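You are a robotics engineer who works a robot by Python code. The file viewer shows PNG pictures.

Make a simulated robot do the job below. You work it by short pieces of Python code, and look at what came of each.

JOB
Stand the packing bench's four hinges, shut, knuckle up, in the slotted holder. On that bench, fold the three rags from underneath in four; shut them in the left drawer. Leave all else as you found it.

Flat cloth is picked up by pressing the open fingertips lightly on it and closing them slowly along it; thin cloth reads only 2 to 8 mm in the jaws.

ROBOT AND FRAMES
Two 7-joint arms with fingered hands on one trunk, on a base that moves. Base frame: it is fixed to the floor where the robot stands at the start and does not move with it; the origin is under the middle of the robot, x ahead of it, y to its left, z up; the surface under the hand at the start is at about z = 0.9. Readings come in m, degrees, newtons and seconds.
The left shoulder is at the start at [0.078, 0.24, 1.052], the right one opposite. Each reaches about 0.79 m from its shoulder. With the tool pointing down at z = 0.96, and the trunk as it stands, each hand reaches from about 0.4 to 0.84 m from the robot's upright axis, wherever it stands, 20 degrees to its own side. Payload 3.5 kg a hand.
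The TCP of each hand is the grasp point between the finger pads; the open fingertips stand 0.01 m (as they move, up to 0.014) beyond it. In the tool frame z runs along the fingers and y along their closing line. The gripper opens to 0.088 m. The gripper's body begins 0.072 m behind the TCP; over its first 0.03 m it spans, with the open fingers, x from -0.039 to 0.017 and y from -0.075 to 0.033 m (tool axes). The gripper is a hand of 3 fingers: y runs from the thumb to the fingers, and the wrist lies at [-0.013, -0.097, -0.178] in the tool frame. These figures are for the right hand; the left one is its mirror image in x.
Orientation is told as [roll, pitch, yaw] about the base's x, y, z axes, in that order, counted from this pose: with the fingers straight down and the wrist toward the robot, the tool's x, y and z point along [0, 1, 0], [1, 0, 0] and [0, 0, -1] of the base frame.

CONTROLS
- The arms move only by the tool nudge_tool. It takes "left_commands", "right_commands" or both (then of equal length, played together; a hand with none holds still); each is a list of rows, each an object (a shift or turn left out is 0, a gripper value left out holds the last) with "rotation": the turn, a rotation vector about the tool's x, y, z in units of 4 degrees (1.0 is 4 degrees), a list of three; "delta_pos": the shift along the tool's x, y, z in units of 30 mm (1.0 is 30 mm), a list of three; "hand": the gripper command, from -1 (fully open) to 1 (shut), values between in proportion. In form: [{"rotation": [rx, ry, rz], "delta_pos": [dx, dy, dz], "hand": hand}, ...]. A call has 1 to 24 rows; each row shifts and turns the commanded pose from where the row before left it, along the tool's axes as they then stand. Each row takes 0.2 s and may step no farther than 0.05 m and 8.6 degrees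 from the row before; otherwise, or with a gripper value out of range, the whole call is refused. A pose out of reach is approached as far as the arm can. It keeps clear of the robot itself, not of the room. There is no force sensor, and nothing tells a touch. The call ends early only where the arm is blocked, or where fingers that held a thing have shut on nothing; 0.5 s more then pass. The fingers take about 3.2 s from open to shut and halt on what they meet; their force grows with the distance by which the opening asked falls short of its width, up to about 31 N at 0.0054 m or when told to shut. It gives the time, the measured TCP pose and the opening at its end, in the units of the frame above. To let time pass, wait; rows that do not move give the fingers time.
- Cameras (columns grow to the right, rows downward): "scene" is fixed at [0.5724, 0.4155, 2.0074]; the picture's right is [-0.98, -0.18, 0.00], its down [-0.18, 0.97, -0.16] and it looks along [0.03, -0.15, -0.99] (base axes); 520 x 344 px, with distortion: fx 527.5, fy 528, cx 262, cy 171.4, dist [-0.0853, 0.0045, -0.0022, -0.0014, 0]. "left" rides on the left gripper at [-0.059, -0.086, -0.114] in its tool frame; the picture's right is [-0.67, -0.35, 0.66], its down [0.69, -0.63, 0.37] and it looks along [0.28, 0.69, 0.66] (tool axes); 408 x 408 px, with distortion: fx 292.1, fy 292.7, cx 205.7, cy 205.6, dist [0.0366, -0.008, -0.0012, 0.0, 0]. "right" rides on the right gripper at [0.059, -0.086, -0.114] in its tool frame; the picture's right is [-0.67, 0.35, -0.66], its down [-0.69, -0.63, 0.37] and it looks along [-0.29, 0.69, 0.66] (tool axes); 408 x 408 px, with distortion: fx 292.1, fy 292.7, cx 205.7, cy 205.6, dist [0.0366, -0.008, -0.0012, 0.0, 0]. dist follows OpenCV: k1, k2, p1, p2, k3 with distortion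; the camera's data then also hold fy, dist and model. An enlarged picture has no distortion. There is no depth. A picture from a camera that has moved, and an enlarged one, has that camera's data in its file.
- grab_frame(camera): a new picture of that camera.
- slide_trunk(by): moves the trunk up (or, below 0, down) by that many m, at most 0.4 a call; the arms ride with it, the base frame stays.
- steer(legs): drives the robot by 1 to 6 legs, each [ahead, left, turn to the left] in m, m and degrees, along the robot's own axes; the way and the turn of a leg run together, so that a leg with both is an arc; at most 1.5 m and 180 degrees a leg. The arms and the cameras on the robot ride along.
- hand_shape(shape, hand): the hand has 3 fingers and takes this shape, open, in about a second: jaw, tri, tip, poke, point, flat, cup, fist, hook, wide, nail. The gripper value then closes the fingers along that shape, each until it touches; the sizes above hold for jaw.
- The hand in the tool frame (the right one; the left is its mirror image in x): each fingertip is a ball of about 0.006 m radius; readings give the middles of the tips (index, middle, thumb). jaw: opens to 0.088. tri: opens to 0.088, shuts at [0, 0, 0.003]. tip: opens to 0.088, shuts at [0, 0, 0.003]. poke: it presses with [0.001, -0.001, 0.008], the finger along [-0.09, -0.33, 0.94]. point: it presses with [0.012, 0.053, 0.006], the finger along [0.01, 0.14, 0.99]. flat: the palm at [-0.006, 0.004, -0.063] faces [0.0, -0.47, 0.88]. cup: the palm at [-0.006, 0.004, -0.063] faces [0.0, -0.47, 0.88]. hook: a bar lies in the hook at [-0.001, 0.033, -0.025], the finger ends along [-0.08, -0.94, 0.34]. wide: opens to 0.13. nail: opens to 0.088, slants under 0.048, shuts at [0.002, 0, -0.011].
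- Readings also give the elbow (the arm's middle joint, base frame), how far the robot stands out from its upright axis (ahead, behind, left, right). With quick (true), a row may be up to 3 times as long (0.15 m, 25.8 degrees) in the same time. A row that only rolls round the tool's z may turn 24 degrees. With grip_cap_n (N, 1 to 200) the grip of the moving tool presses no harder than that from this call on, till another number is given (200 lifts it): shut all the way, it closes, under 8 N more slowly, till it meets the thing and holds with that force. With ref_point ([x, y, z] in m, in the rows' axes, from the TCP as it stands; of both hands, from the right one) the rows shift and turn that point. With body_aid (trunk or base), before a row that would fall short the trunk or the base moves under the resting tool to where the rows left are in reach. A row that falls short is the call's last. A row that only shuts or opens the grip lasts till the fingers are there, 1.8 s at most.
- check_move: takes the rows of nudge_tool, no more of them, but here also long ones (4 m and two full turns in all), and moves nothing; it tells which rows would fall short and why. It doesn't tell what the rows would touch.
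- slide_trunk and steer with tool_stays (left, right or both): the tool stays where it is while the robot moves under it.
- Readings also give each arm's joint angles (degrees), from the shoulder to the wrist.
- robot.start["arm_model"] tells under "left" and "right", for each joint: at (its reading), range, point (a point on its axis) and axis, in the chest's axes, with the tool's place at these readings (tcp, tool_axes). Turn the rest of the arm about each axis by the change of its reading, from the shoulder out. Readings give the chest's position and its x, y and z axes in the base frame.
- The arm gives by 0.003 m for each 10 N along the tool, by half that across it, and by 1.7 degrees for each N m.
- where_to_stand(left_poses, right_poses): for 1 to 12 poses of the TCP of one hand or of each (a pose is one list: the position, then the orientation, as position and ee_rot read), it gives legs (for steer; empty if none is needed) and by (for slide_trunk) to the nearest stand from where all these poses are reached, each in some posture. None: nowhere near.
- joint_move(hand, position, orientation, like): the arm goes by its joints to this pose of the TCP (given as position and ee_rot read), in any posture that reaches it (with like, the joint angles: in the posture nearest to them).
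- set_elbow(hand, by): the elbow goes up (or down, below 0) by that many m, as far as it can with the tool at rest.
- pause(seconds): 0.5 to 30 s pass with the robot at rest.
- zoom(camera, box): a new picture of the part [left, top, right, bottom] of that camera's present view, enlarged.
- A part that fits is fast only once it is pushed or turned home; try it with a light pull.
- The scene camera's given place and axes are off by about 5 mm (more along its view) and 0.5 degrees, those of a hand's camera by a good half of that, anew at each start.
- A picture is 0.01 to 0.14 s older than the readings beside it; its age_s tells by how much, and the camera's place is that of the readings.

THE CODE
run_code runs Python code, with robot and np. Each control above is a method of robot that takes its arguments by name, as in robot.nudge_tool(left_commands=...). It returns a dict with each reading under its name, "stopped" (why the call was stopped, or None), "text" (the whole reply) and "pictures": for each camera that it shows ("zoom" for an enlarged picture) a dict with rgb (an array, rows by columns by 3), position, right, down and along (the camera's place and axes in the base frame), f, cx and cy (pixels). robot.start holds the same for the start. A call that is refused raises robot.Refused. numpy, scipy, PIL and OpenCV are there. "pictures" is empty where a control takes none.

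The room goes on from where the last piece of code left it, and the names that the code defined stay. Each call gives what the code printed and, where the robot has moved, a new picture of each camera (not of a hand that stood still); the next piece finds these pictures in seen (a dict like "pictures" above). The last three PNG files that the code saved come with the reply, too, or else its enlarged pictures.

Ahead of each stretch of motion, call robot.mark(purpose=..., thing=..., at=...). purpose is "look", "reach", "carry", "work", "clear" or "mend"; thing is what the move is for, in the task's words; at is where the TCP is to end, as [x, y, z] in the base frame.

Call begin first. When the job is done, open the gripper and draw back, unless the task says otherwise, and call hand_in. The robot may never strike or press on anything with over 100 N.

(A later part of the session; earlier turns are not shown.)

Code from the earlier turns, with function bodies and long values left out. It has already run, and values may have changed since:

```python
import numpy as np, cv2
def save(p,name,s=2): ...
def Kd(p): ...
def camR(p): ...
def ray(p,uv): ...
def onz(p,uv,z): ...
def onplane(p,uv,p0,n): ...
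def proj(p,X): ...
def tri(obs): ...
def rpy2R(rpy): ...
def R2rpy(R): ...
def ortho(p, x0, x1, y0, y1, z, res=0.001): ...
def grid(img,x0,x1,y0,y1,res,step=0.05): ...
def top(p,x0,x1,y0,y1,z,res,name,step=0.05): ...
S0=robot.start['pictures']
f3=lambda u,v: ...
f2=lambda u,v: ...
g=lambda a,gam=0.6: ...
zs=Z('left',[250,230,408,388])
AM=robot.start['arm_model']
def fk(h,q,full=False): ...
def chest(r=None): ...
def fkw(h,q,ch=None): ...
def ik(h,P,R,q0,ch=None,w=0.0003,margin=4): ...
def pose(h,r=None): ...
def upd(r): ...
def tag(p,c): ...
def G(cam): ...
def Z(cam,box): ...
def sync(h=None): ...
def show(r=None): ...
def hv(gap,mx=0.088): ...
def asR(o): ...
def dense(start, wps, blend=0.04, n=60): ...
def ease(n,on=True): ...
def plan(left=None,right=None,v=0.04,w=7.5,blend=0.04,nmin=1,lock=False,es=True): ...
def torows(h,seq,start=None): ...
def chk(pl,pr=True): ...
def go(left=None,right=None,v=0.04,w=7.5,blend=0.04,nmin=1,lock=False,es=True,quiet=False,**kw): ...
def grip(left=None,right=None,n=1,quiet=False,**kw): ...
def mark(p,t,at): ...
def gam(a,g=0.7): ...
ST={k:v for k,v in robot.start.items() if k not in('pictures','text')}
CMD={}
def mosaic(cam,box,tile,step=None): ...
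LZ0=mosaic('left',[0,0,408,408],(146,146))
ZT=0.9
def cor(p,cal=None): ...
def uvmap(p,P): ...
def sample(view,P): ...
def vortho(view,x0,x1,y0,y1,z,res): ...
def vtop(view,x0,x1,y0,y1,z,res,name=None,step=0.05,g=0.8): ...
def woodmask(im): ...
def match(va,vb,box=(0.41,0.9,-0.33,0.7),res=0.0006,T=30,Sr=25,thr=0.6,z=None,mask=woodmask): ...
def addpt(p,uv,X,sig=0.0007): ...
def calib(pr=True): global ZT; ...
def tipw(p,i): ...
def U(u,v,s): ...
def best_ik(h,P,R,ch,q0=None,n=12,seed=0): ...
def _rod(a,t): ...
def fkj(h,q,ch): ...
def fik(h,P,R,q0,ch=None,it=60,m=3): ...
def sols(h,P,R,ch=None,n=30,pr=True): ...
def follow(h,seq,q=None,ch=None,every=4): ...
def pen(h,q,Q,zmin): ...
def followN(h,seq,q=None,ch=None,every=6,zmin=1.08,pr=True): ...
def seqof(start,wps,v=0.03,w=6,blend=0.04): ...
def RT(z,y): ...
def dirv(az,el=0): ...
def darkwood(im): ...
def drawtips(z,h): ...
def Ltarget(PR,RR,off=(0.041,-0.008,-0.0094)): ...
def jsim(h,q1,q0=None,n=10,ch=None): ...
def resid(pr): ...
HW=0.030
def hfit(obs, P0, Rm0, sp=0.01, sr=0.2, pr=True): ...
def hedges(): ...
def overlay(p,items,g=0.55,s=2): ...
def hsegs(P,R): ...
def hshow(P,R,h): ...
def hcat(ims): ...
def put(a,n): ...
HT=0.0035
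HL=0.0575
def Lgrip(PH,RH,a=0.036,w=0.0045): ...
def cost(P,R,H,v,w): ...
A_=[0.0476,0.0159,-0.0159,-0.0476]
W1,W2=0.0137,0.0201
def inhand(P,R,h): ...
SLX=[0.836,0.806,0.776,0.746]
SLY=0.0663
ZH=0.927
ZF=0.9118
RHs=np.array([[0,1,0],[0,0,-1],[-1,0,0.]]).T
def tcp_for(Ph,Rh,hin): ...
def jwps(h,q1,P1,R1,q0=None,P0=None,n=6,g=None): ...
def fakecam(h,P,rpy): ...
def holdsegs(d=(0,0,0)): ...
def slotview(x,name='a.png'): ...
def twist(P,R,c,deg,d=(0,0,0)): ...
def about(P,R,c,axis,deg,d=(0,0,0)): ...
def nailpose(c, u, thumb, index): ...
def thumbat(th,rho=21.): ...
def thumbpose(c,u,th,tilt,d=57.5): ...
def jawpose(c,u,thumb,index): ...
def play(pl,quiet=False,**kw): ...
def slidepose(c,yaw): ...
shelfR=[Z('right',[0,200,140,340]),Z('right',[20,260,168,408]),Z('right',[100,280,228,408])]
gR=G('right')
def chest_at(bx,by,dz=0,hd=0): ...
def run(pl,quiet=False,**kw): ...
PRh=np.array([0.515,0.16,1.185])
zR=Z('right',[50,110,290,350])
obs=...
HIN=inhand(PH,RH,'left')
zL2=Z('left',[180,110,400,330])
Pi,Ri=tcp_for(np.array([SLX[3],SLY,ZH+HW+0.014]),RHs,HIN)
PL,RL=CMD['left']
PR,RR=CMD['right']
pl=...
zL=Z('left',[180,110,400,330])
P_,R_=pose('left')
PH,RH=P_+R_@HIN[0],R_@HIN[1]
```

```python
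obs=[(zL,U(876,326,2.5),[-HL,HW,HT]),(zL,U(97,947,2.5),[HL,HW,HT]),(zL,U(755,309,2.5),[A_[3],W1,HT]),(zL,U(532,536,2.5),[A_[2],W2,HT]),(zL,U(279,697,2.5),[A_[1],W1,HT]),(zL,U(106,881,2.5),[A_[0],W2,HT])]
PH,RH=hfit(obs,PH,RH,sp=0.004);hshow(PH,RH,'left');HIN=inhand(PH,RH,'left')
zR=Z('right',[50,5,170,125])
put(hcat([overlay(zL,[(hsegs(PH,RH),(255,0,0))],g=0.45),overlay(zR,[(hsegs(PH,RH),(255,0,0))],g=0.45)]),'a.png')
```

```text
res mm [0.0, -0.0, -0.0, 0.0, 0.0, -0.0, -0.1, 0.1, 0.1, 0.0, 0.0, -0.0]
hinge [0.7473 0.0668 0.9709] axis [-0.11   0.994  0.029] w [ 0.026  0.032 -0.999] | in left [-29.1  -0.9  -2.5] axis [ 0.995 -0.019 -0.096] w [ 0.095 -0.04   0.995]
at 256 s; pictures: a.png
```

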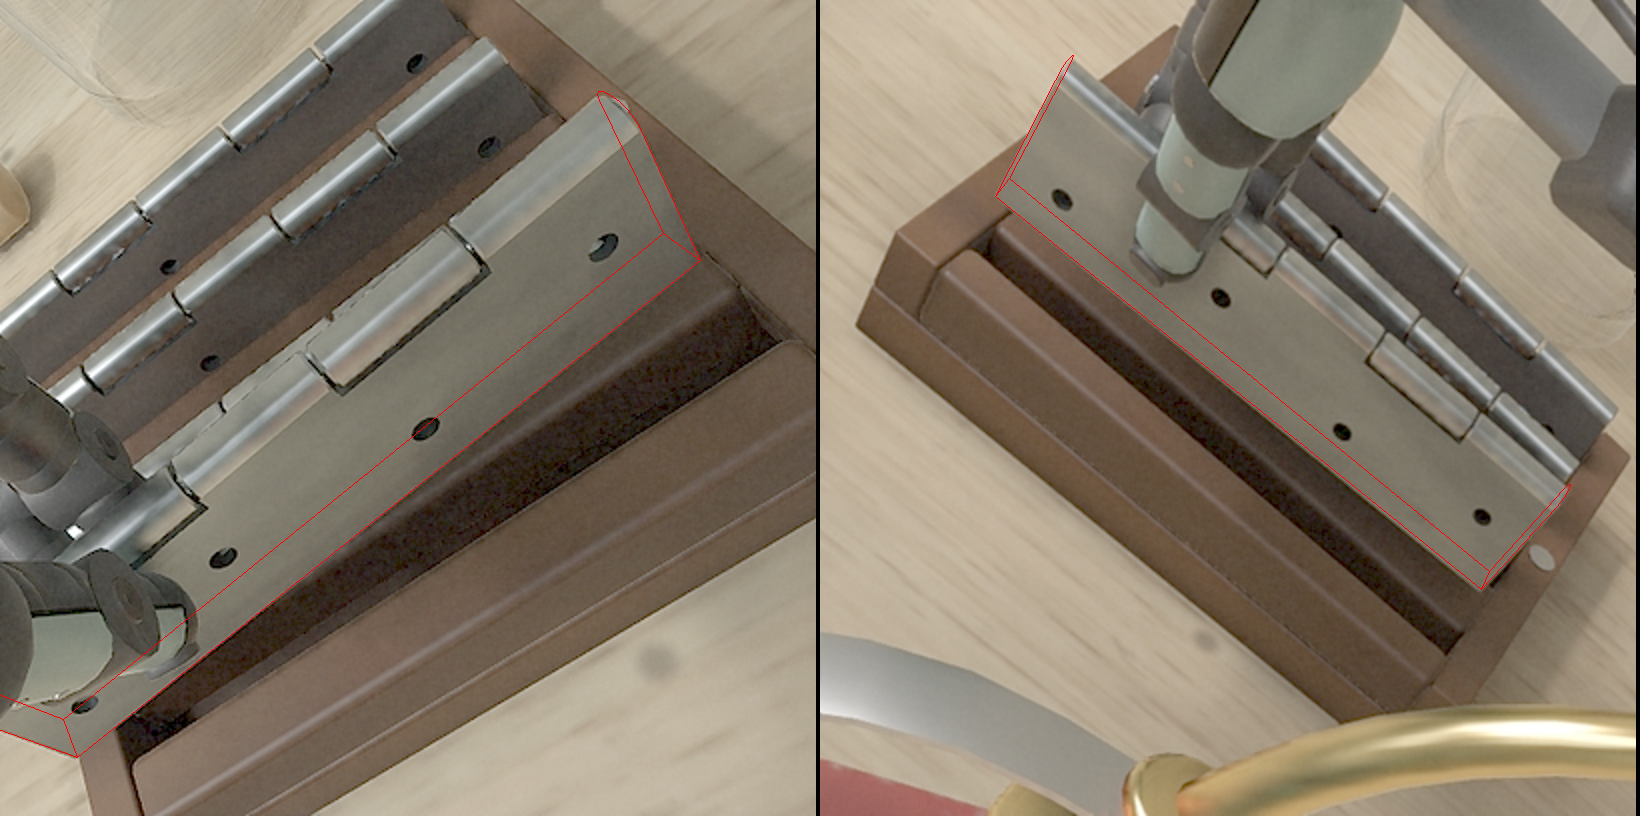

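```python
Pa,Ra=tcp_for(np.array([SLX[3],SLY,ZH+HW+0.003]),RHs,HIN);print(Pa,R2rpy(Ra))
go(left=[(Pa,Ra)],v=0.004,w=1.8)
zL=Z('left',[180,110,400,330]);print(ST['left_fingertips'])
P_,R_=pose('left');PH,RH=P_+R_@HIN[0],R_@HIN[1];zR=Z('right',[50,5,170,125])
slotview(SLX[3],'b.png')
put(hcat([overlay(zL,[(hsegs(PH,RH),(255,0,0))],g=0.45),overlay(zR,[(hsegs(PH,RH),(255,0,0))],g=0.45)]),'a.png')
```

```text
[0.7476266  0.09504345 0.95478612] [-5.473957   -2.2740321  -1.10462237]
t 257.8 stopped: None base [0.0766, 0.1201, 0.2] trunk [-0.141, 0.314]
  left [0.7476, 0.0965, 0.9541] [-5.1, -2.1, -1.1] gap 0.0 jaw q [109.8, 32.5, -74.4, 72.5, 88.5, -85.0, 93.5] elb [0.487, 0.37, 1.111] | off mm [-0.   1.5 -0.7] deg 0.4
  right [0.4392, -0.0408, 1.12] [0.2, 0.3, -10.3] gap 0.0471 nail q [144.6, 81.2, -71.4, 134.6, -115.1, 123.8, -128.1] elb [0.318, -0.318, 1.253] | off mm [-0.8 -0.8  0. ] deg 0.5
[[-0.0044, 0.0062, 0.0045], [0.0103, 0.0066, 0.0029], [0.0004, -0.0078, 0.0029]]
at 258 s; pictures: scene, left, b.png, a.png
```

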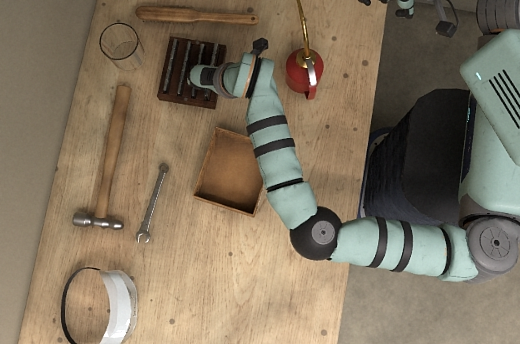

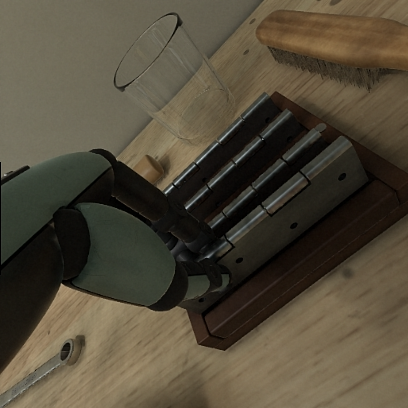

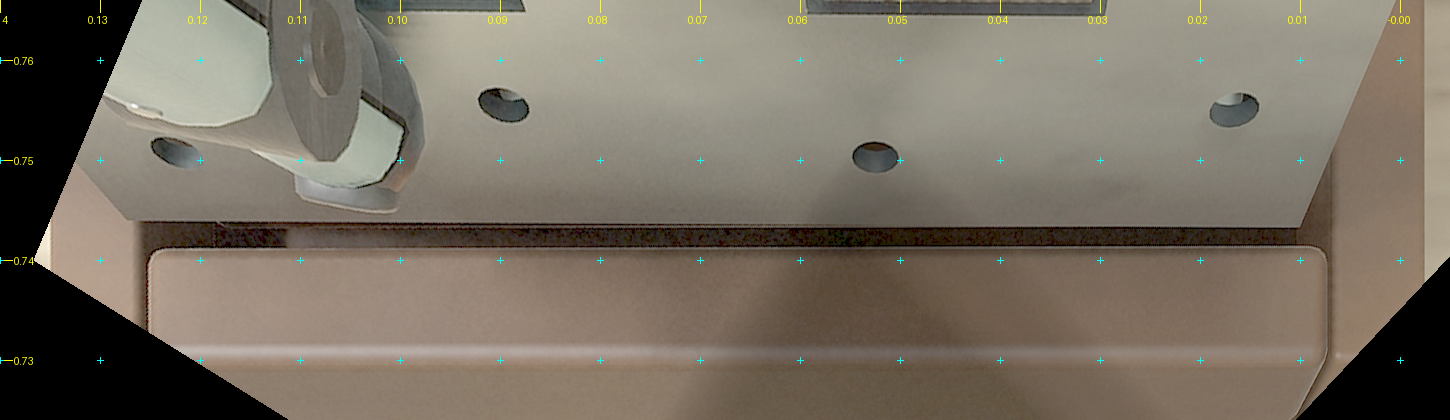

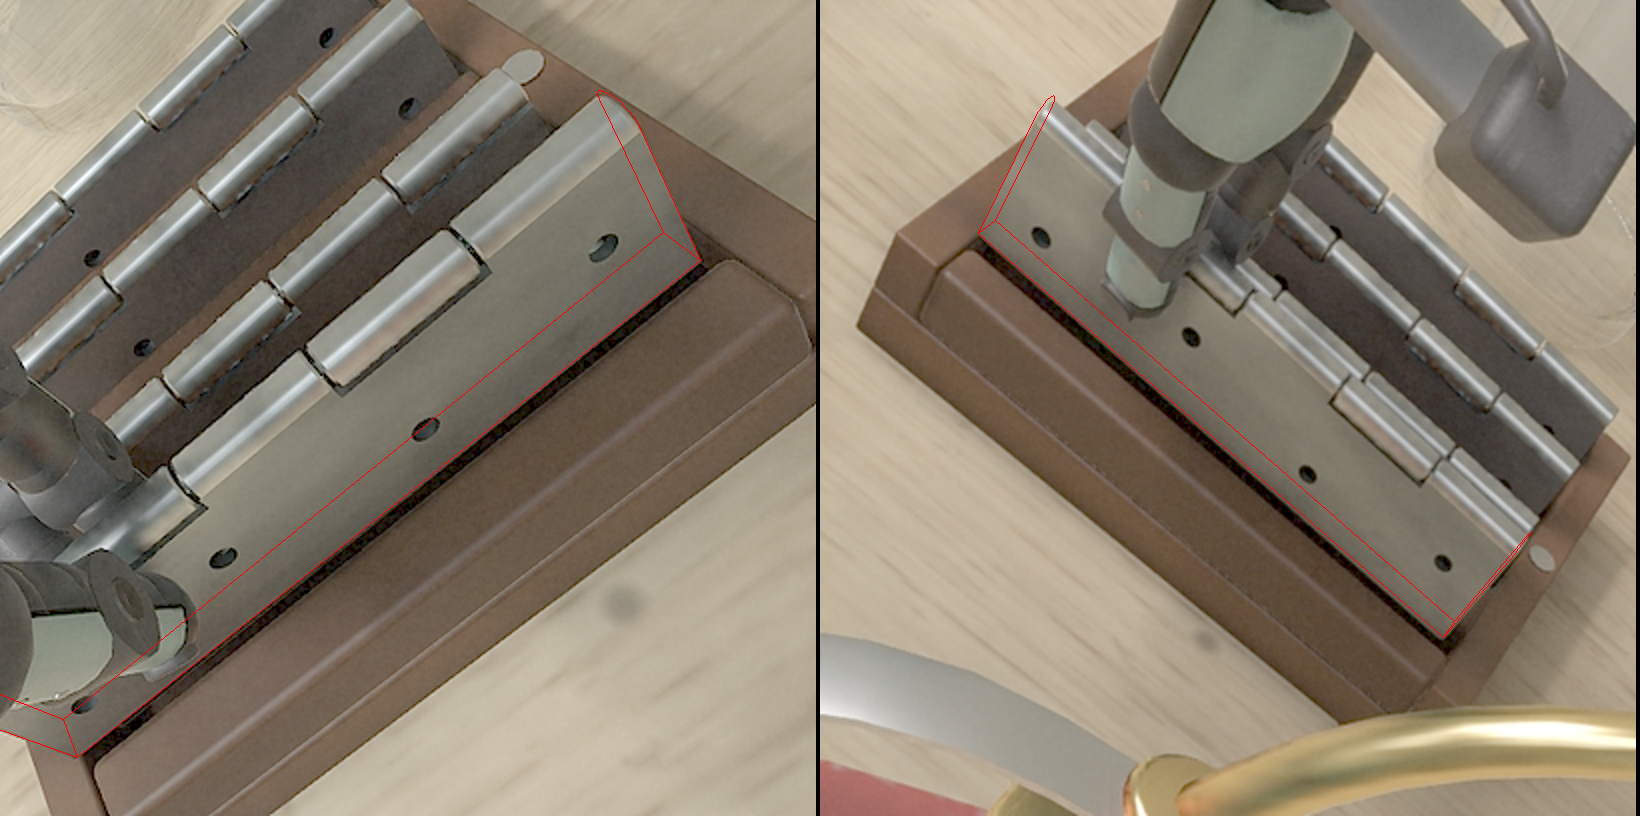

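```python
Pa2,Ra2=twist(Pa,Ra,[SLX[3],SLY,0.93],0.35,(0.001,-0.0017,0))
go(left=[(Pa2,Ra2),(Pa2-[0,0,0.009],Ra2)],v=0.0035,blend=0.001)
zL=Z('left',[180,110,400,330]);print(ST['left_fingertips'])
P_,R_=pose('left');PH,RH=P_+R_@HIN[0],R_@HIN[1];zR=Z('right',[50,5,170,125]);print(PH)
put(hcat([overlay(zL,[(hsegs(PH,RH),(255,0,0))],g=0.45),overlay(zR,[(hsegs(PH,RH),(255,0,0))],g=0.45)]),'a.png')
```

```text
t 259.0 stopped: None base [0.0766, 0.1201, 0.2] trunk [-0.141, 0.314]
  left [0.7484, 0.0939, 0.9458] [-5.4, -2.1, -0.6] gap 0.0 jaw q [109.1, 31.9, -74.7, 72.3, 87.4, -84.3, 94.3] elb [0.488, 0.368, 1.106] | off mm [-0.1  0.5  0. ] deg 0.2
  right [0.4392, -0.0409, 1.12] [0.2, 0.3, -10.3] gap 0.0471 nail q [144.6, 81.2, -71.4, 134.6, -115.1, 123.8, -128.1] elb [0.318, -0.318, 1.253] | off mm [-0.8 -0.9  0. ] deg 0.5
[[-0.0044, 0.0062, 0.0045], [0.0103, 0.0066, 0.0029], [0.0004, -0.0078, 0.0029]]
[0.74704374 0.06513641 0.95098   ]
at 259 s; pictures: scene, left, a.png
```

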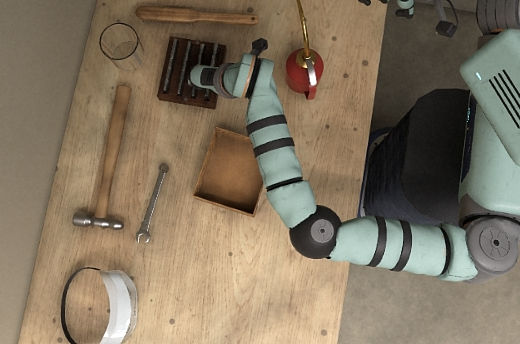

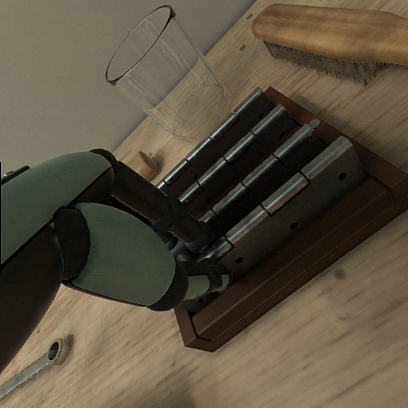

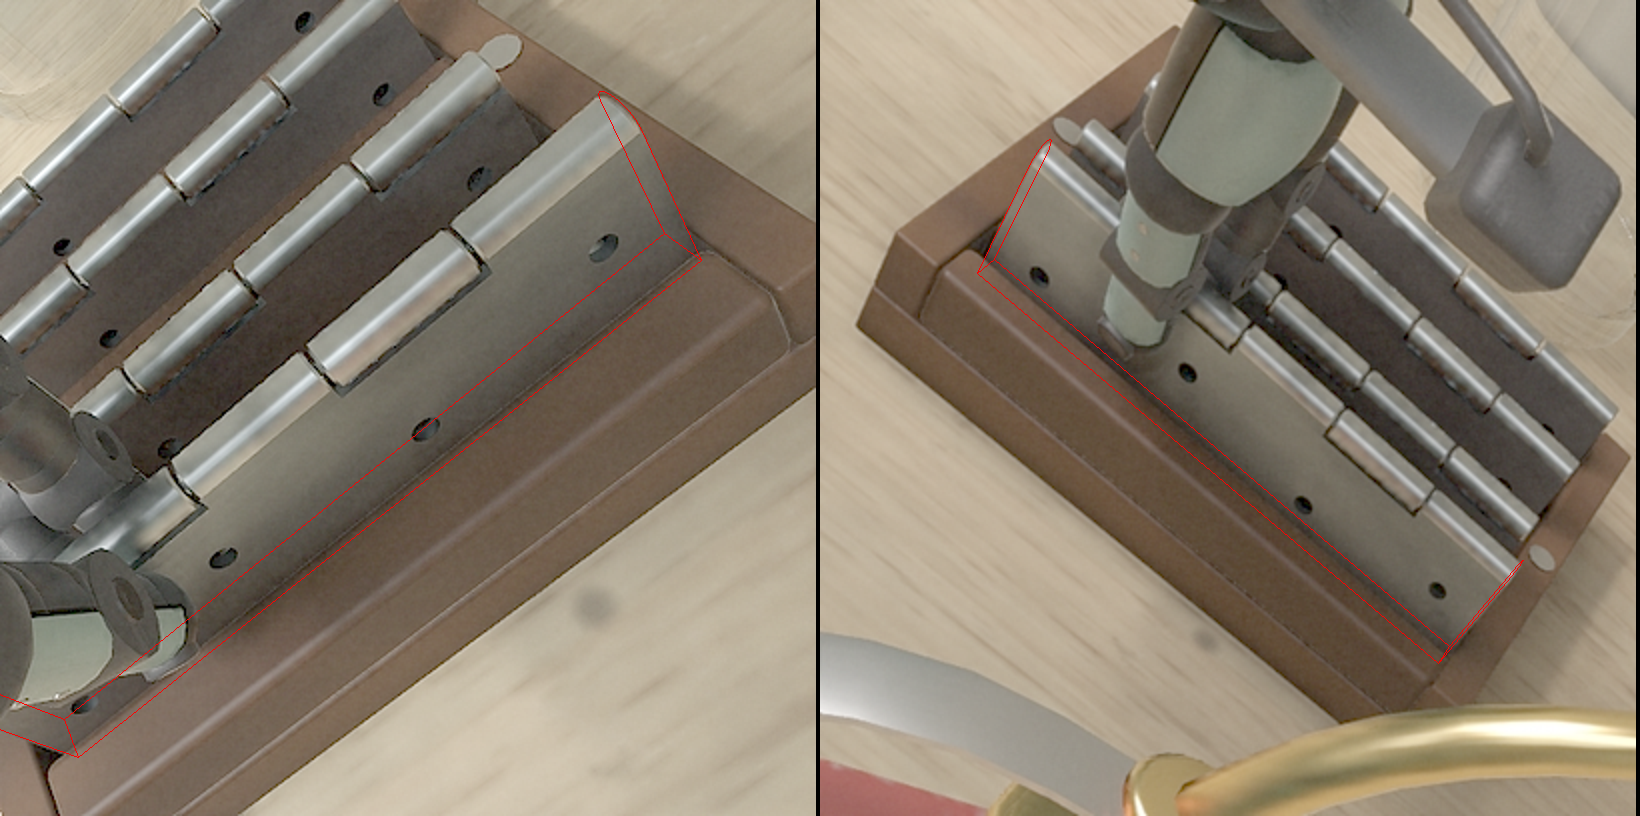

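```python
go(left=[(Pa2-[0,0,0.0168],Ra2)],v=0.004,quiet=True);print(pose('left')[0]-CMD['left'][0])
mark('clear','hinge',[0.60,0.33,1.10])
grip(left=hv(0.016),quiet=True);print(ST['left_finger_gap'])
run(plan(left=[(Pa2+[0,0,0.035],Ra2),([0.70,0.14,1.05],[-2,-1,-8],hv(0.03))],v=0.025))
zL=Z('left',[170,90,400,320]);zR=Z('right',[50,5,170,125])
put(hcat([cv2.resize(gam(zL['rgb'],0.45),None,fx=2,fy=2),cv2.resize(gam(zR['rgb'],0.45),None,fx=2,fy=2)]),'a.png')
seat=[(hsegs(np.array([x,SLY,ZF+HW]),RHs),(255,0,0)) for x in SLX]
put(overlay(zR,seat,g=0.45,s=2.5),'b.png')
```

```text
[-3.50989854e-04  9.47154335e-04  1.38785866e-05]
0.0202
t 263.8 stopped: None base [0.0766, 0.1201, 0.2] trunk [-0.141, 0.314]
  left [0.7, 0.1406, 1.0495] [-1.8, -1.2, -7.8] gap 0.0301 jaw q [117.4, 44.8, -71.0, 84.4, 103.6, -94.9, 89.0] elb [0.466, 0.421, 1.167] | off mm [ 0.   0.6 -0.5] deg 0.3
  right [0.4392, -0.0406, 1.12] [0.2, 0.3, -10.3] gap 0.0471 nail q [144.5, 81.2, -71.5, 134.6, -115.2, 123.7, -128.0] elb [0.318, -0.319, 1.253] | off mm [-0.8 -0.6  0. ] deg 0.5
at 264 s; pictures: scene, left, a.png, b.png
```

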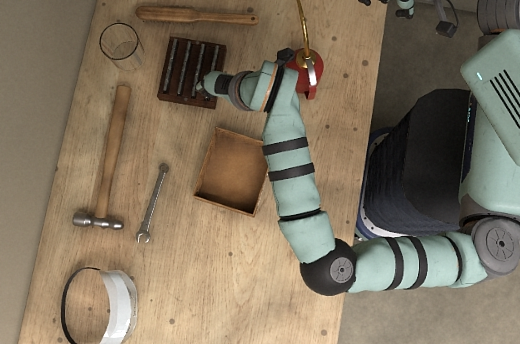

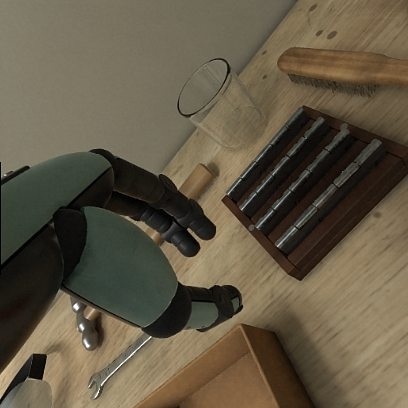

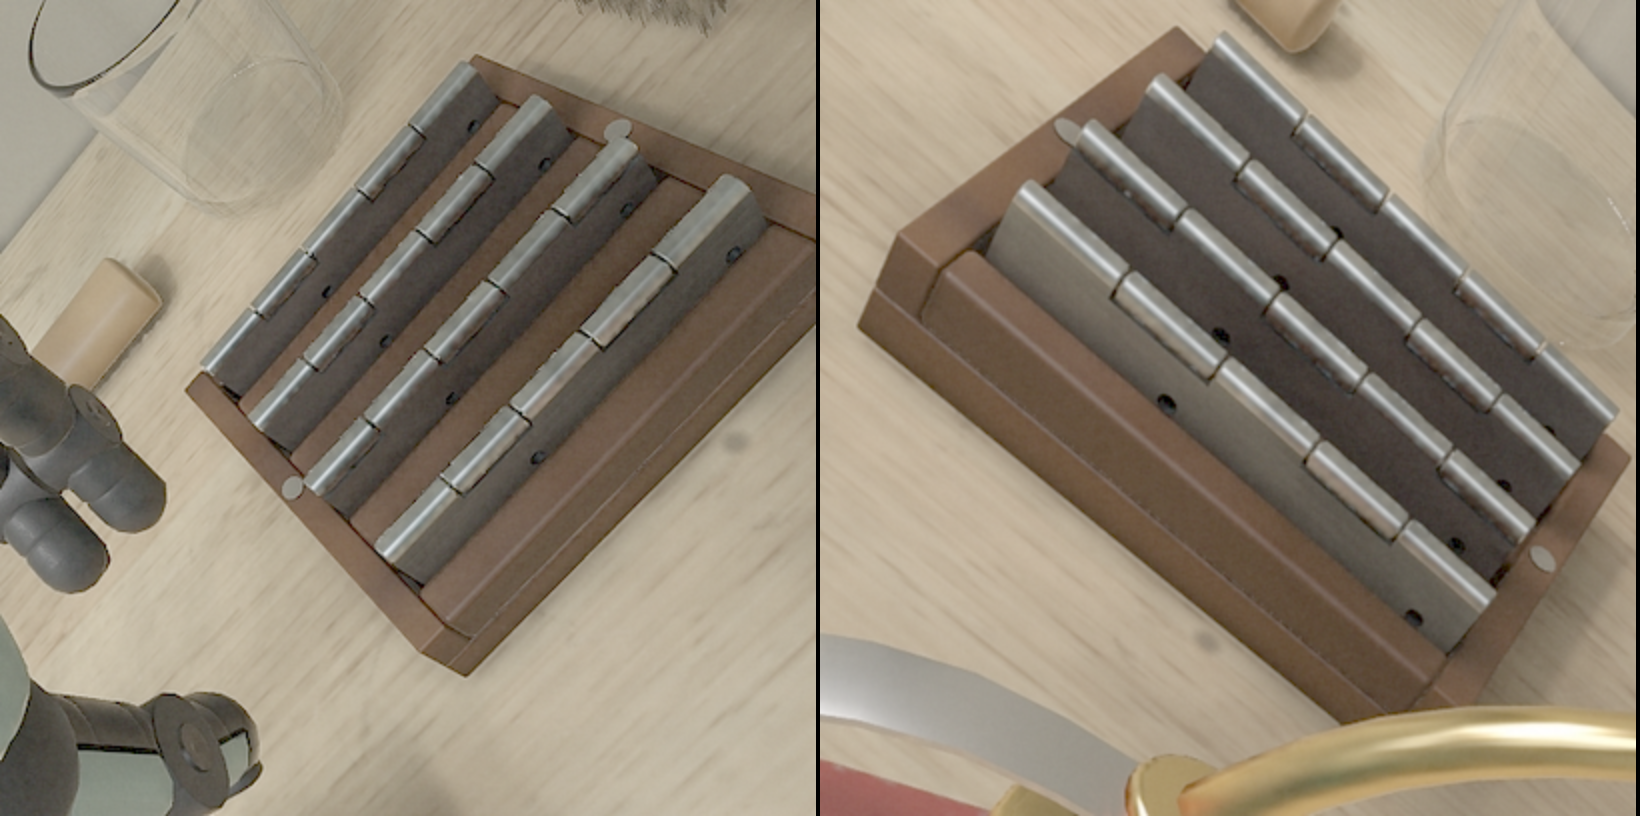

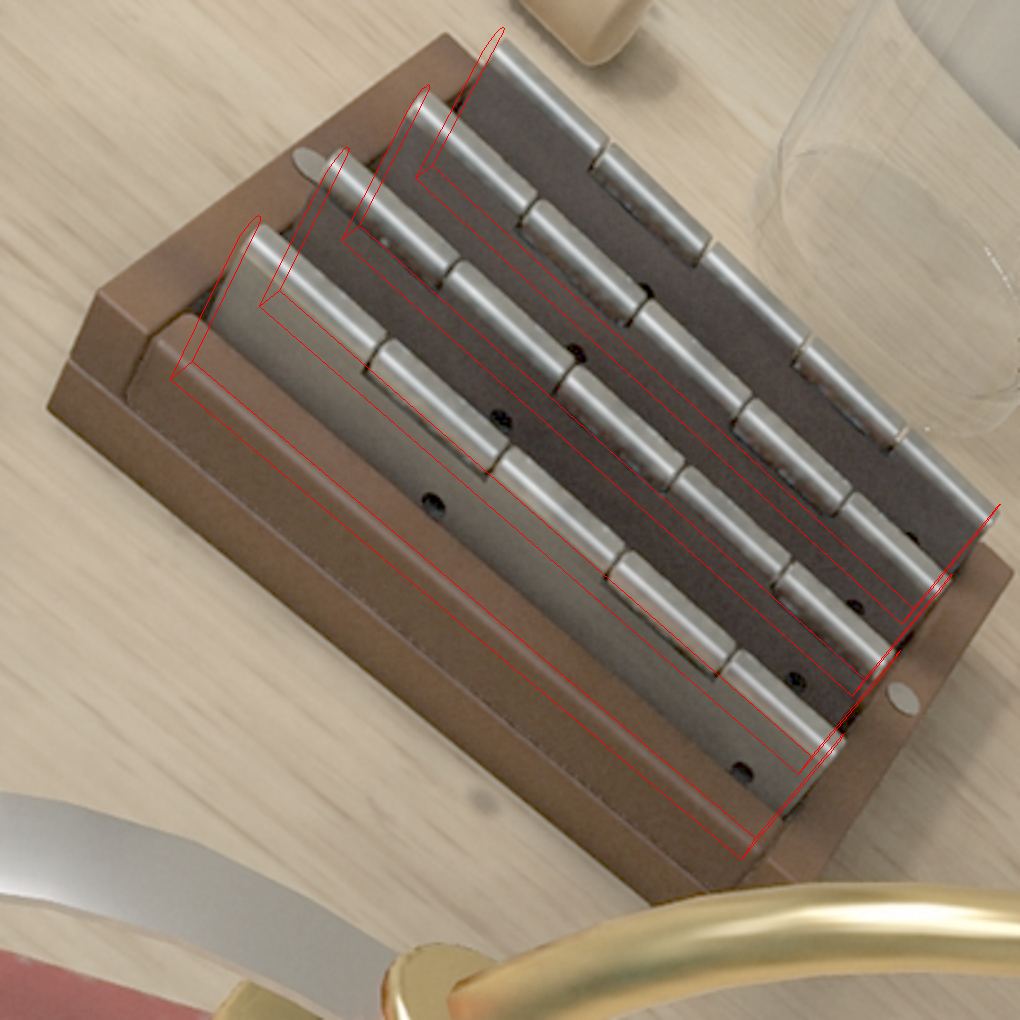

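```python
print(type(shelfR),len(shelfR),type(LZ0),type(zs))
for n,p in [('S0L',S0['left']),('S0R',S0['right']),('zs',zs)]+[('sR%d'%i,p) for i,p in enumerate(shelfR)]:
    print(n,np.round(p['position'],3),np.round(p['along'],2),round(p['f']),p['rgb'].shape,p.get('cam'))
put(hcat([cv2.resize(gam(S0['left']['rgb'],0.55),None,fx=2,fy=2),cv2.resize(gam(zs['rgb'],0.55),None,fx=2,fy=2)]),'a.png')
put(hcat([cv2.resize(gam(p['rgb'],0.55),None,fx=1.5,fy=1.5) for p in shelfR]),'b.png')
print(robot.start['text'][:3000])
```

```text
<class 'list'> 3 <class 'list'> <class 'dict'>
S0L [0.286 0.366 1.115] [ 0.69  0.28 -0.66] 292 (408, 408, 3) left
S0R [0.368 0.092 1.105] [ 0.69 -0.29 -0.66] 292 (408, 408, 3) right
zs [0.286 0.366 1.115] [ 0.69  0.28 -0.66] 765 (408, 408, 3) None
sR0 [0.307 0.338 1.006] [ 0.73 -0.29 -0.63] 859 (408, 408, 3) right
sR1 [0.307 0.338 1.006] [ 0.73 -0.29 -0.63] 816 (408, 408, 3) right
sR2 [0.307 0.338 1.006] [ 0.73 -0.29 -0.63] 936 (408, 408, 3) right
clock: 0.0
left_position: [0.371, 0.4251, 1.0003]
left_ee_rot: [0.0, 0.0, 0.0]
left_finger_gap: 0.0876
left_shape: jaw
left_fingertips: [[-0.0049, 0.0487, 0.0022], [0.0087, 0.0497, 0.0037], [-0.0003, -0.0501, 0.0007]]
left_joint angles: [-25.1, 80.9, 69.7, 129.4, 120.9, -100.1, 57.9]
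left_elbow: [0.038, 0.54, 1.047]
right_position: [0.4543, 0.0329, 0.9914]
right_ee_rot: [0.0, 0.1, 0.0]
right_finger_gap: 0.0876
right_shape: jaw
right_fingertips: [[0.005, 0.049, 0.0015], [-0.0086, 0.0503, 0.0029], [0.0002, -0.0504, 0.0015]]
right_joint angles: [136.5, 41.0, -90.5, 115.4, -125.7, 94.7, -103.1]
right_elbow: [0.357, -0.259, 1.245]
trunk travel left (down, up): [-0.141, 0.313]
robot x, y, heading: [-0.0004, 0.0003, -0.1]
stands out: [0.52, 0.24, 0.61, 0.32]
chest position: [0.0503, 0.0018, 1.0571]
chest axes: [[0.9661, -0.0004, -0.2583], [0.0, 1.0, -0.0017], [0.2583, 0.0016, 0.9661]]
at 264 s; pictures: a.png, b.png
```

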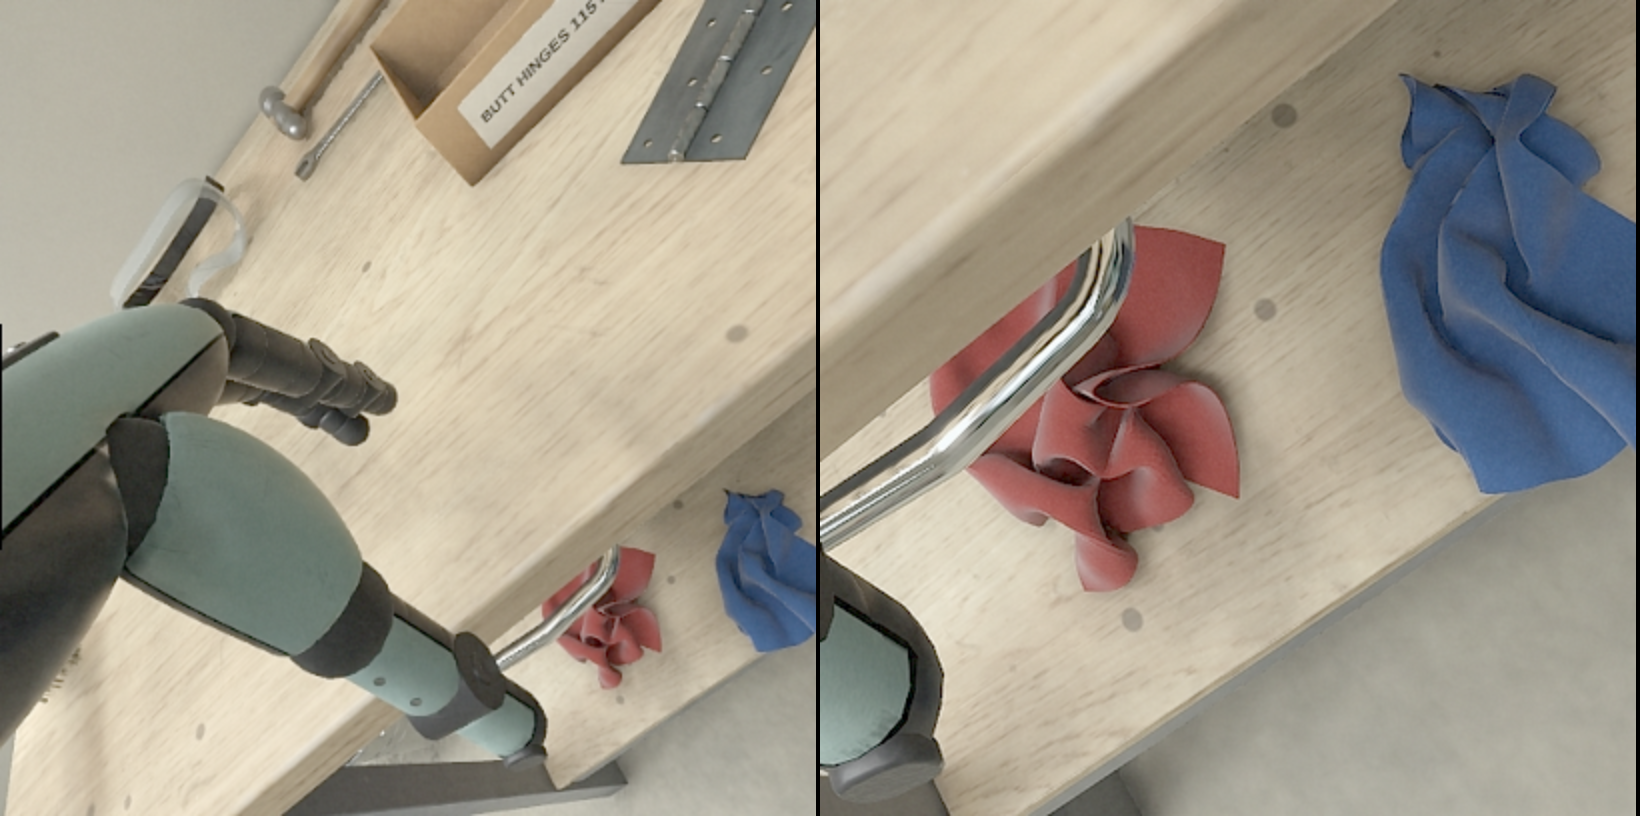

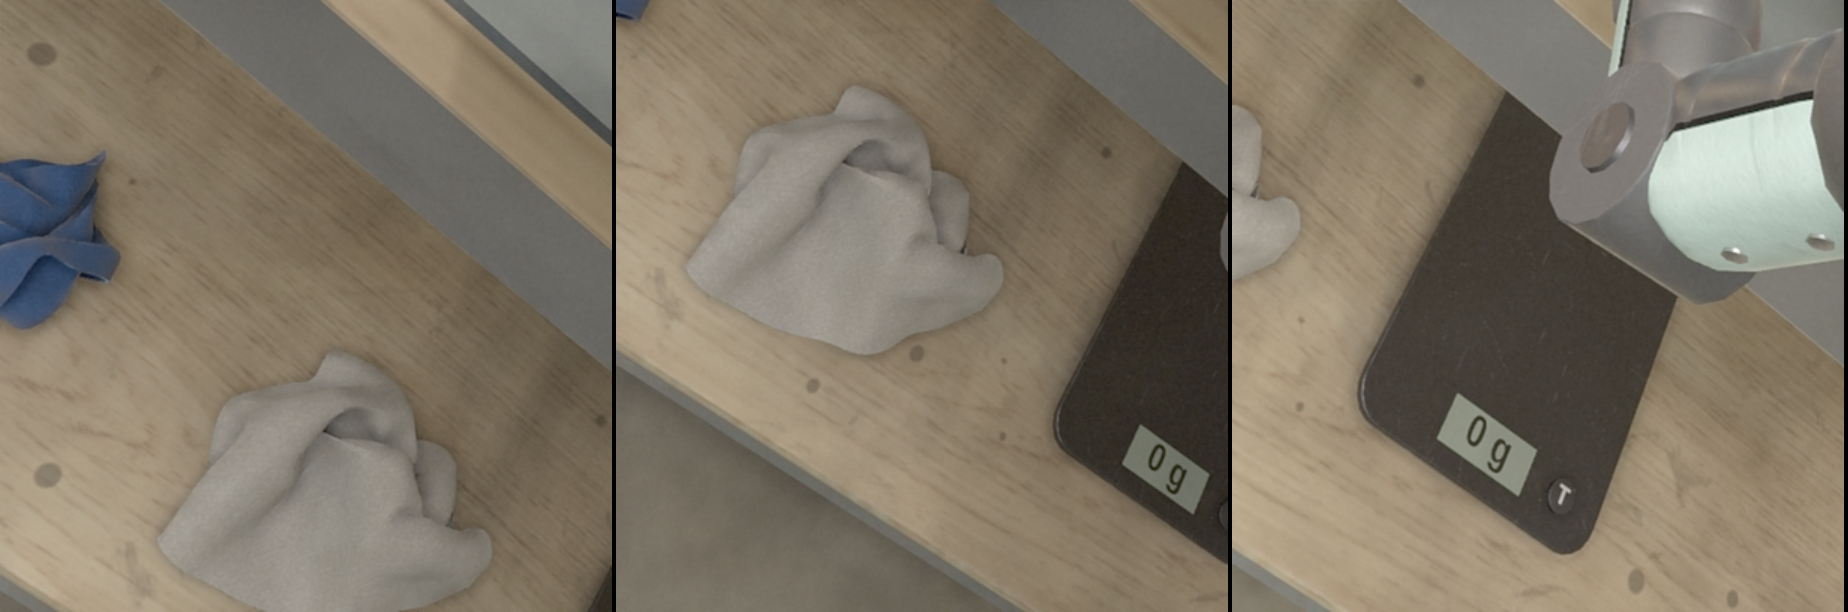

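```python
zs['cam']='left';c0_=cor(S0['left'])
print('leg foot',onz(c0_,U(627,782,2),0),onz(c0_,U(614,758,2),0))
print(tri([(cor(zs),U(1401-820,74,2)),(cor(shelfR[0]),U(105,151,1.5))]))
for z_ in (0.2,0.25,0.3,0.35,0.4):
    print(z_,'edge L',onz(cor(zs),U(1480-820,497,2),z_).round(3),onz(cor(zs),U(1030-820,795,2),z_).round(3),'edge R',onz(cor(shelfR[1]),U(0,345,1.5),z_).round(3),onz(cor(shelfR[1]),U(1050-616,608,1.5),z_).round(3),'shelf corner',onz(c0_,U(556,790,2),z_).round(3),onz(c0_,U(545,765,2),z_).round(3))
ims=[]
for z_ in (0.22,0.28,0.34):
    a=vortho([zs,S0['left']],0.35,0.75,-0.1,0.85,z_,0.001)[0];b=vortho(shelfR,0.35,0.75,-0.1,0.85,z_,0.001)[0]
    ims.append(grid(gam((a//2+b//2),0.5),0.35,0.75,-0.1,0.85,0.001))
put(np.vstack(ims),'a.png')
```

```text
leg foot [0.45779136 0.81917922 0.        ] [0.494888   0.81844039 0.        ]
(array([0.62234649, 0.37597462, 0.28084759]), [0.0010062651511096345, 0.0010062651511095891])
0.2 edge L [0.466 0.492 0.2  ] [0.468 0.789 0.2  ] edge R [0.461 0.219 0.2  ] [ 0.468 -0.084  0.2  ] shelf corner [0.464 0.841 0.2  ] [0.497 0.839 0.2  ]
0.25 edge L [0.456 0.485 0.25 ] [0.458 0.765 0.25 ] edge R [0.452 0.227 0.25 ] [ 0.458 -0.058  0.25 ] shelf corner [0.454 0.815 0.25 ] [0.486 0.813 0.25 ]
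0.3 edge L [0.446 0.478 0.3  ] [0.448 0.742 0.3  ] edge R [0.442 0.234 0.3  ] [ 0.447 -0.032  0.3  ] shelf corner [0.444 0.788 0.3  ] [0.474 0.787 0.3  ]
0.35 edge L [0.436 0.471 0.35 ] [0.438 0.719 0.35 ] edge R [0.432 0.241 0.35 ] [ 0.437 -0.006  0.35 ] shelf corner [0.435 0.762 0.35 ] [0.462 0.761 0.35 ]
0.4 edge L [0.427 0.464 0.4  ] [0.428 0.695 0.4  ] edge R [0.422 0.249 0.4  ] [0.427 0.021 0.4  ] shelf corner [0.425 0.736 0.4  ] [0.451 0.735 0.4  ]
at 264 s; pictures: a.png
```

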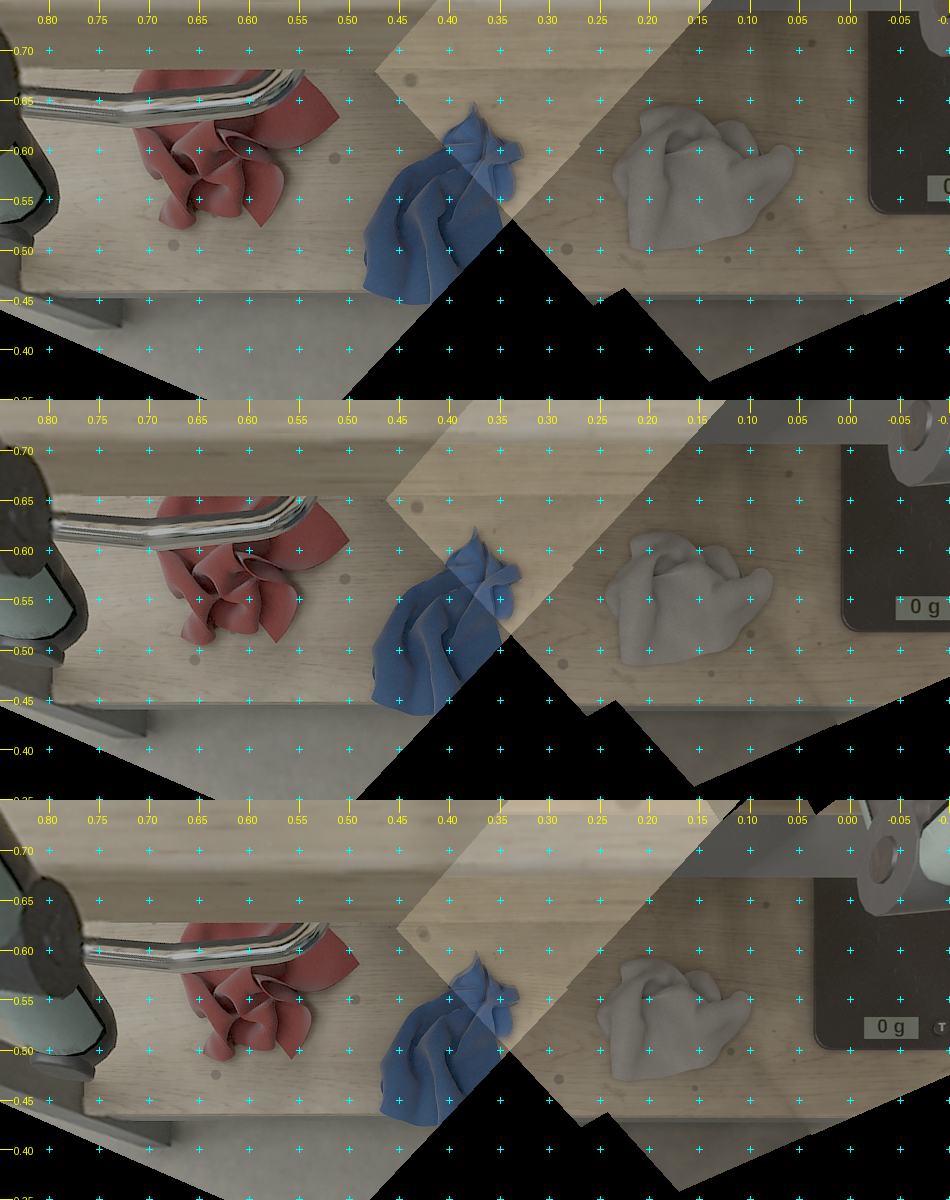

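```python
print([k for k in robot.start.keys()])
print(robot.start['arm_model']['left'])
for pit in (0,-15,-30,-45):
    try:
        r=robot.where_to_stand(left_poses=[[0.57,0.62,0.255,0,pit,0]],right_poses=[[0.55,0.17,0.255,0,pit,0]]);print(pit,r['text'])
    except Exception as e: print(e)
for pit in (0,-30):
    r=robot.where_to_stand(left_poses=[[0.62,0.51,0.25,0,pit,0]]);print(pit,r['text'])
```

```text
['stopped', 'text', 'clock', 'left_position', 'left_ee_rot', 'left_finger_gap', 'left_shape', 'left_fingertips', 'left_joint angles', 'left_elbow', 'right_position', 'right_ee_rot', 'right_finger_gap', 'right_shape', 'right_fingertips', 'right_joint angles', 'right_elbow', 'trunk travel left (down, up)', 'robot x, y, heading', 'stands out', 'chest position', 'chest axes', 'pictures', 'arm_model']
{'at': [-25.13, 80.92, 69.75, 129.4, 120.86, -100.12, 57.91], 'range': [[-66.0, 170.0], [-23.0, 147.0], [-147.0, 147.0], [2.0, 144.0], [-164.0, 164.0], [-164.0, 164.0], [-172.0, 172.0]], 'point': [[0.0365, 0.1713, 0.0009], [0.028, 0.2381, 0.0027], [0.011, 0.3262, -0.0078], [-0.0093, 0.5379, -0.0119], [0.0569, 0.5221, 0.0557], [0.1805, 0.434, 0.1771], [0.224, 0.4341, 0.1434]], 'axis': [[0.0013, -0.9549, -0.2971], [0.9065, 0.1265, -0.4027], [0.188, -0.9752, 0.1169], [0.7196, 0.0558, -0.6921], [-0.6359, 0.4534, -0.6246], [-0.845, -0.4593, -0.2739], [-0.7898, -0.0017, 0.6133]], 'slides': [False, False, False, False, False, False, False], 'tcp': [0.3206, 0.4217, 0.0308], 'tool_axes': [[0.0, 1.0, 0.0028], [0.9652, -0.0007, 0.2617], [0.2617, 0.0027, -0.9652]]}
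0 legs: [[0.075, 0.225, 0.0]]
by: -0.1
-15 legs: [[0.075, 0.225, 0.0]]
by: -0.1
-30 legs: None
by: None
-45 legs: None
by: None
0 legs: [[0.075, 0.15, 0.0]]
by: -0.1
-30 legs: None
by: None
at 264 s; pictures: scene
```

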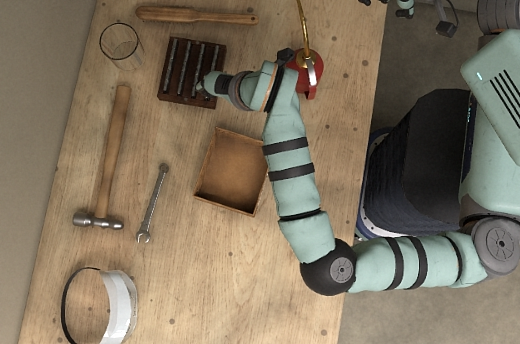

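```python
def reach_ok(h,P,R,ch,n=8):
    rng=np.random.default_rng(1);rg=np.array(AM[h]['range']);b=9
    for i in range(n):
        q,e,Q=fik(h,np.array(P,float),asR(R),rng.uniform(rg[:,0],rg[:,1]),ch,it=80);b=min(b,e)
        if b<1e-3:break
    return b
for x in (0.45,0.5,0.55,0.6):
    for z_ in (0.25,0.2):
        r=robot.where_to_stand(left_poses=[[x,0.36,z_,0,0,0]])
        legs=r['legs'];by=r['by']
        if legs is None: print(x,z_,None);continue
        d=np.sum(legs,0) if len(legs) else np.zeros(3)
        print(x,z_,legs,by,'model err',round(reach_ok('left',[x,0.36,z_],[0,0,0],chest_at(0.0766+d[0],0.12+d[1],by,d[2])),4))
for bx in(0.08,0.11,0.15):
    print(bx,[round(reach_ok('left',[0.57,0.62,0.255],[0,p,0],chest_at(bx,0.38,-0.141)),3) for p in (0,-10,-20,10)])
sols('left',[0.57,0.62,0.255],[0,-5,0],chest_at(0.13,0.38,-0.141));
```

```text
0.45 0.25 [[0.075, 0.0, 0.0]] -0.1 model err 0.0
0.45 0.2 [[0.075, 0.0, 0.0]] -0.1 model err 0.0001
0.5 0.25 [[0.075, 0.0, 0.0]] -0.1 model err 0.0001
0.5 0.2 [[0.0, 0.3, 0.0], [0.0, 0.0, -60.0]] -0.1 model err 0.0001
0.55 0.25 [[0.075, 0.0, 0.0]] -0.1 model err 0.0
0.55 0.2 None
0.6 0.25 [[0.075, 0.0, 0.0]] -0.1 model err 0.0
0.6 0.2 None
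0.08 [np.float64(0.0), np.float64(0.0), np.float64(0.0), np.float64(0.0)]
0.11 [np.float64(0.0), np.float64(0.0), np.float64(0.0), np.float64(0.0)]
0.15 [np.float64(0.0), np.float64(0.0), np.float64(0.0), np.float64(0.0)]
    [  51.   33. -112.   61.  -11.  -49.  155.] elb [0.41 0.73 0.69] wr [0.46 0.63 0.42]
    [  61.  -17.  135.   61.   36.  -50. -120.] elb [0.4  0.51 0.68] wr [0.46 0.63 0.42]
    [  17.   23.  -35.   60.  144.   24. -113.] elb [0.27 0.71 0.62] wr [0.46 0.63 0.42]
    [  22.  -18.   49.   61. -154.   28.   98.] elb [0.27 0.54 0.62] wr [0.46 0.63 0.42]
    [ 14.  16. -22.  60. -18. -20.  56.] elb [0.25 0.69 0.61] wr [0.46 0.63 0.42]
    [ 18. -13.  36.  60.  36. -24. -54.] elb [0.25 0.56 0.61] wr [0.46 0.63 0.42]
    [  14.   -8.   23.   60. -161.   21.  132.] elb [0.24 0.58 0.61] wr [0.46 0.63 0.42]
at 264 s; pictures: scene
```

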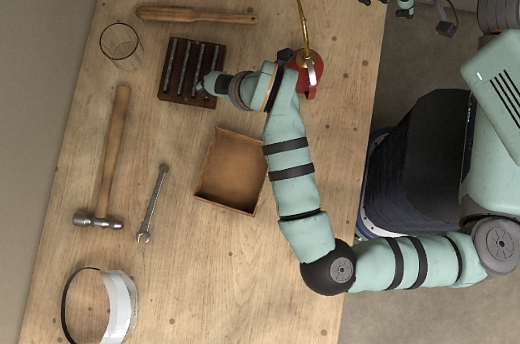

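```python
views=[(k,v) for k,v in globals().items() if isinstance(v,dict) and 'rgb' in v and 'along' in v]
for k,v in views:
    if v['f']<330: print(k,v.get('cam'),np.round(v['position'],2),np.round(v['along'],2))
save(gam(gR['rgb'],0.6),'a.png',2.5)
print(onz(cor(gR),np.array([[30,275.],[100,245],[140,300],[10,300]]),0.0).round(2),onz(cor(gR),np.array([[30,275.],[100,245],[140,300],[10,300]]),0.25).round(2))
s=G('scene');print(onz(cor(s),np.array([[519,343.],[519,200],[519,0],[400,343],[340,343],[20,343]]),0).round(2),onz(cor(s),np.array([[340,343.],[200,343],[20,343]]),ZT).round(3))
```

```text
rc right [0.37 0.09 1.11] [ 0.69 -0.29 -0.66]
lc left [0.29 0.37 1.11] [ 0.69  0.28 -0.66]
crc right [0.37 0.09 1.1 ] [ 0.69 -0.29 -0.66]
R1 right [ 0.52 -0.09  1.07] [-0.25 -0.71 -0.66]
nail88 right [ 0.53 -0.09  1.04] [-0.25 -0.71 -0.66]
La left [0.48 0.13 1.29] [ 0.53 -0.68 -0.51]
Lb left [0.48 0.13 1.29] [ 0.53 -0.68 -0.51]
gL left [0.46 0.16 1.29] [ 0.51 -0.67 -0.53]
gR right [ 0.6  -0.01  1.29] [-0.41  0.44 -0.8 ]
c0_ left [0.29 0.36 1.11] [ 0.69  0.28 -0.66]
[[-0.17  2.46  0.  ]
 [-0.1   1.58  0.  ]
 [-0.67  1.64  0.  ]
 [-0.36  3.01  0.  ]] [[-0.02  1.99  0.25]
 [ 0.03  1.27  0.25]
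 [-0.43  1.32  0.25]
 [-0.18  2.42  0.25]]
[[-0.44  0.59  0.  ]
 [-0.37  0.05  0.  ]
 [-0.3  -0.78  0.  ]
 [ 0.02  0.66  0.  ]
 [ 0.24  0.7   0.  ]
 [ 1.42  0.91  0.  ]] [[0.389 0.571 0.901]
 [0.67  0.619 0.901]
 [1.037 0.69  0.901]]
at 264 s; pictures: a.png
```

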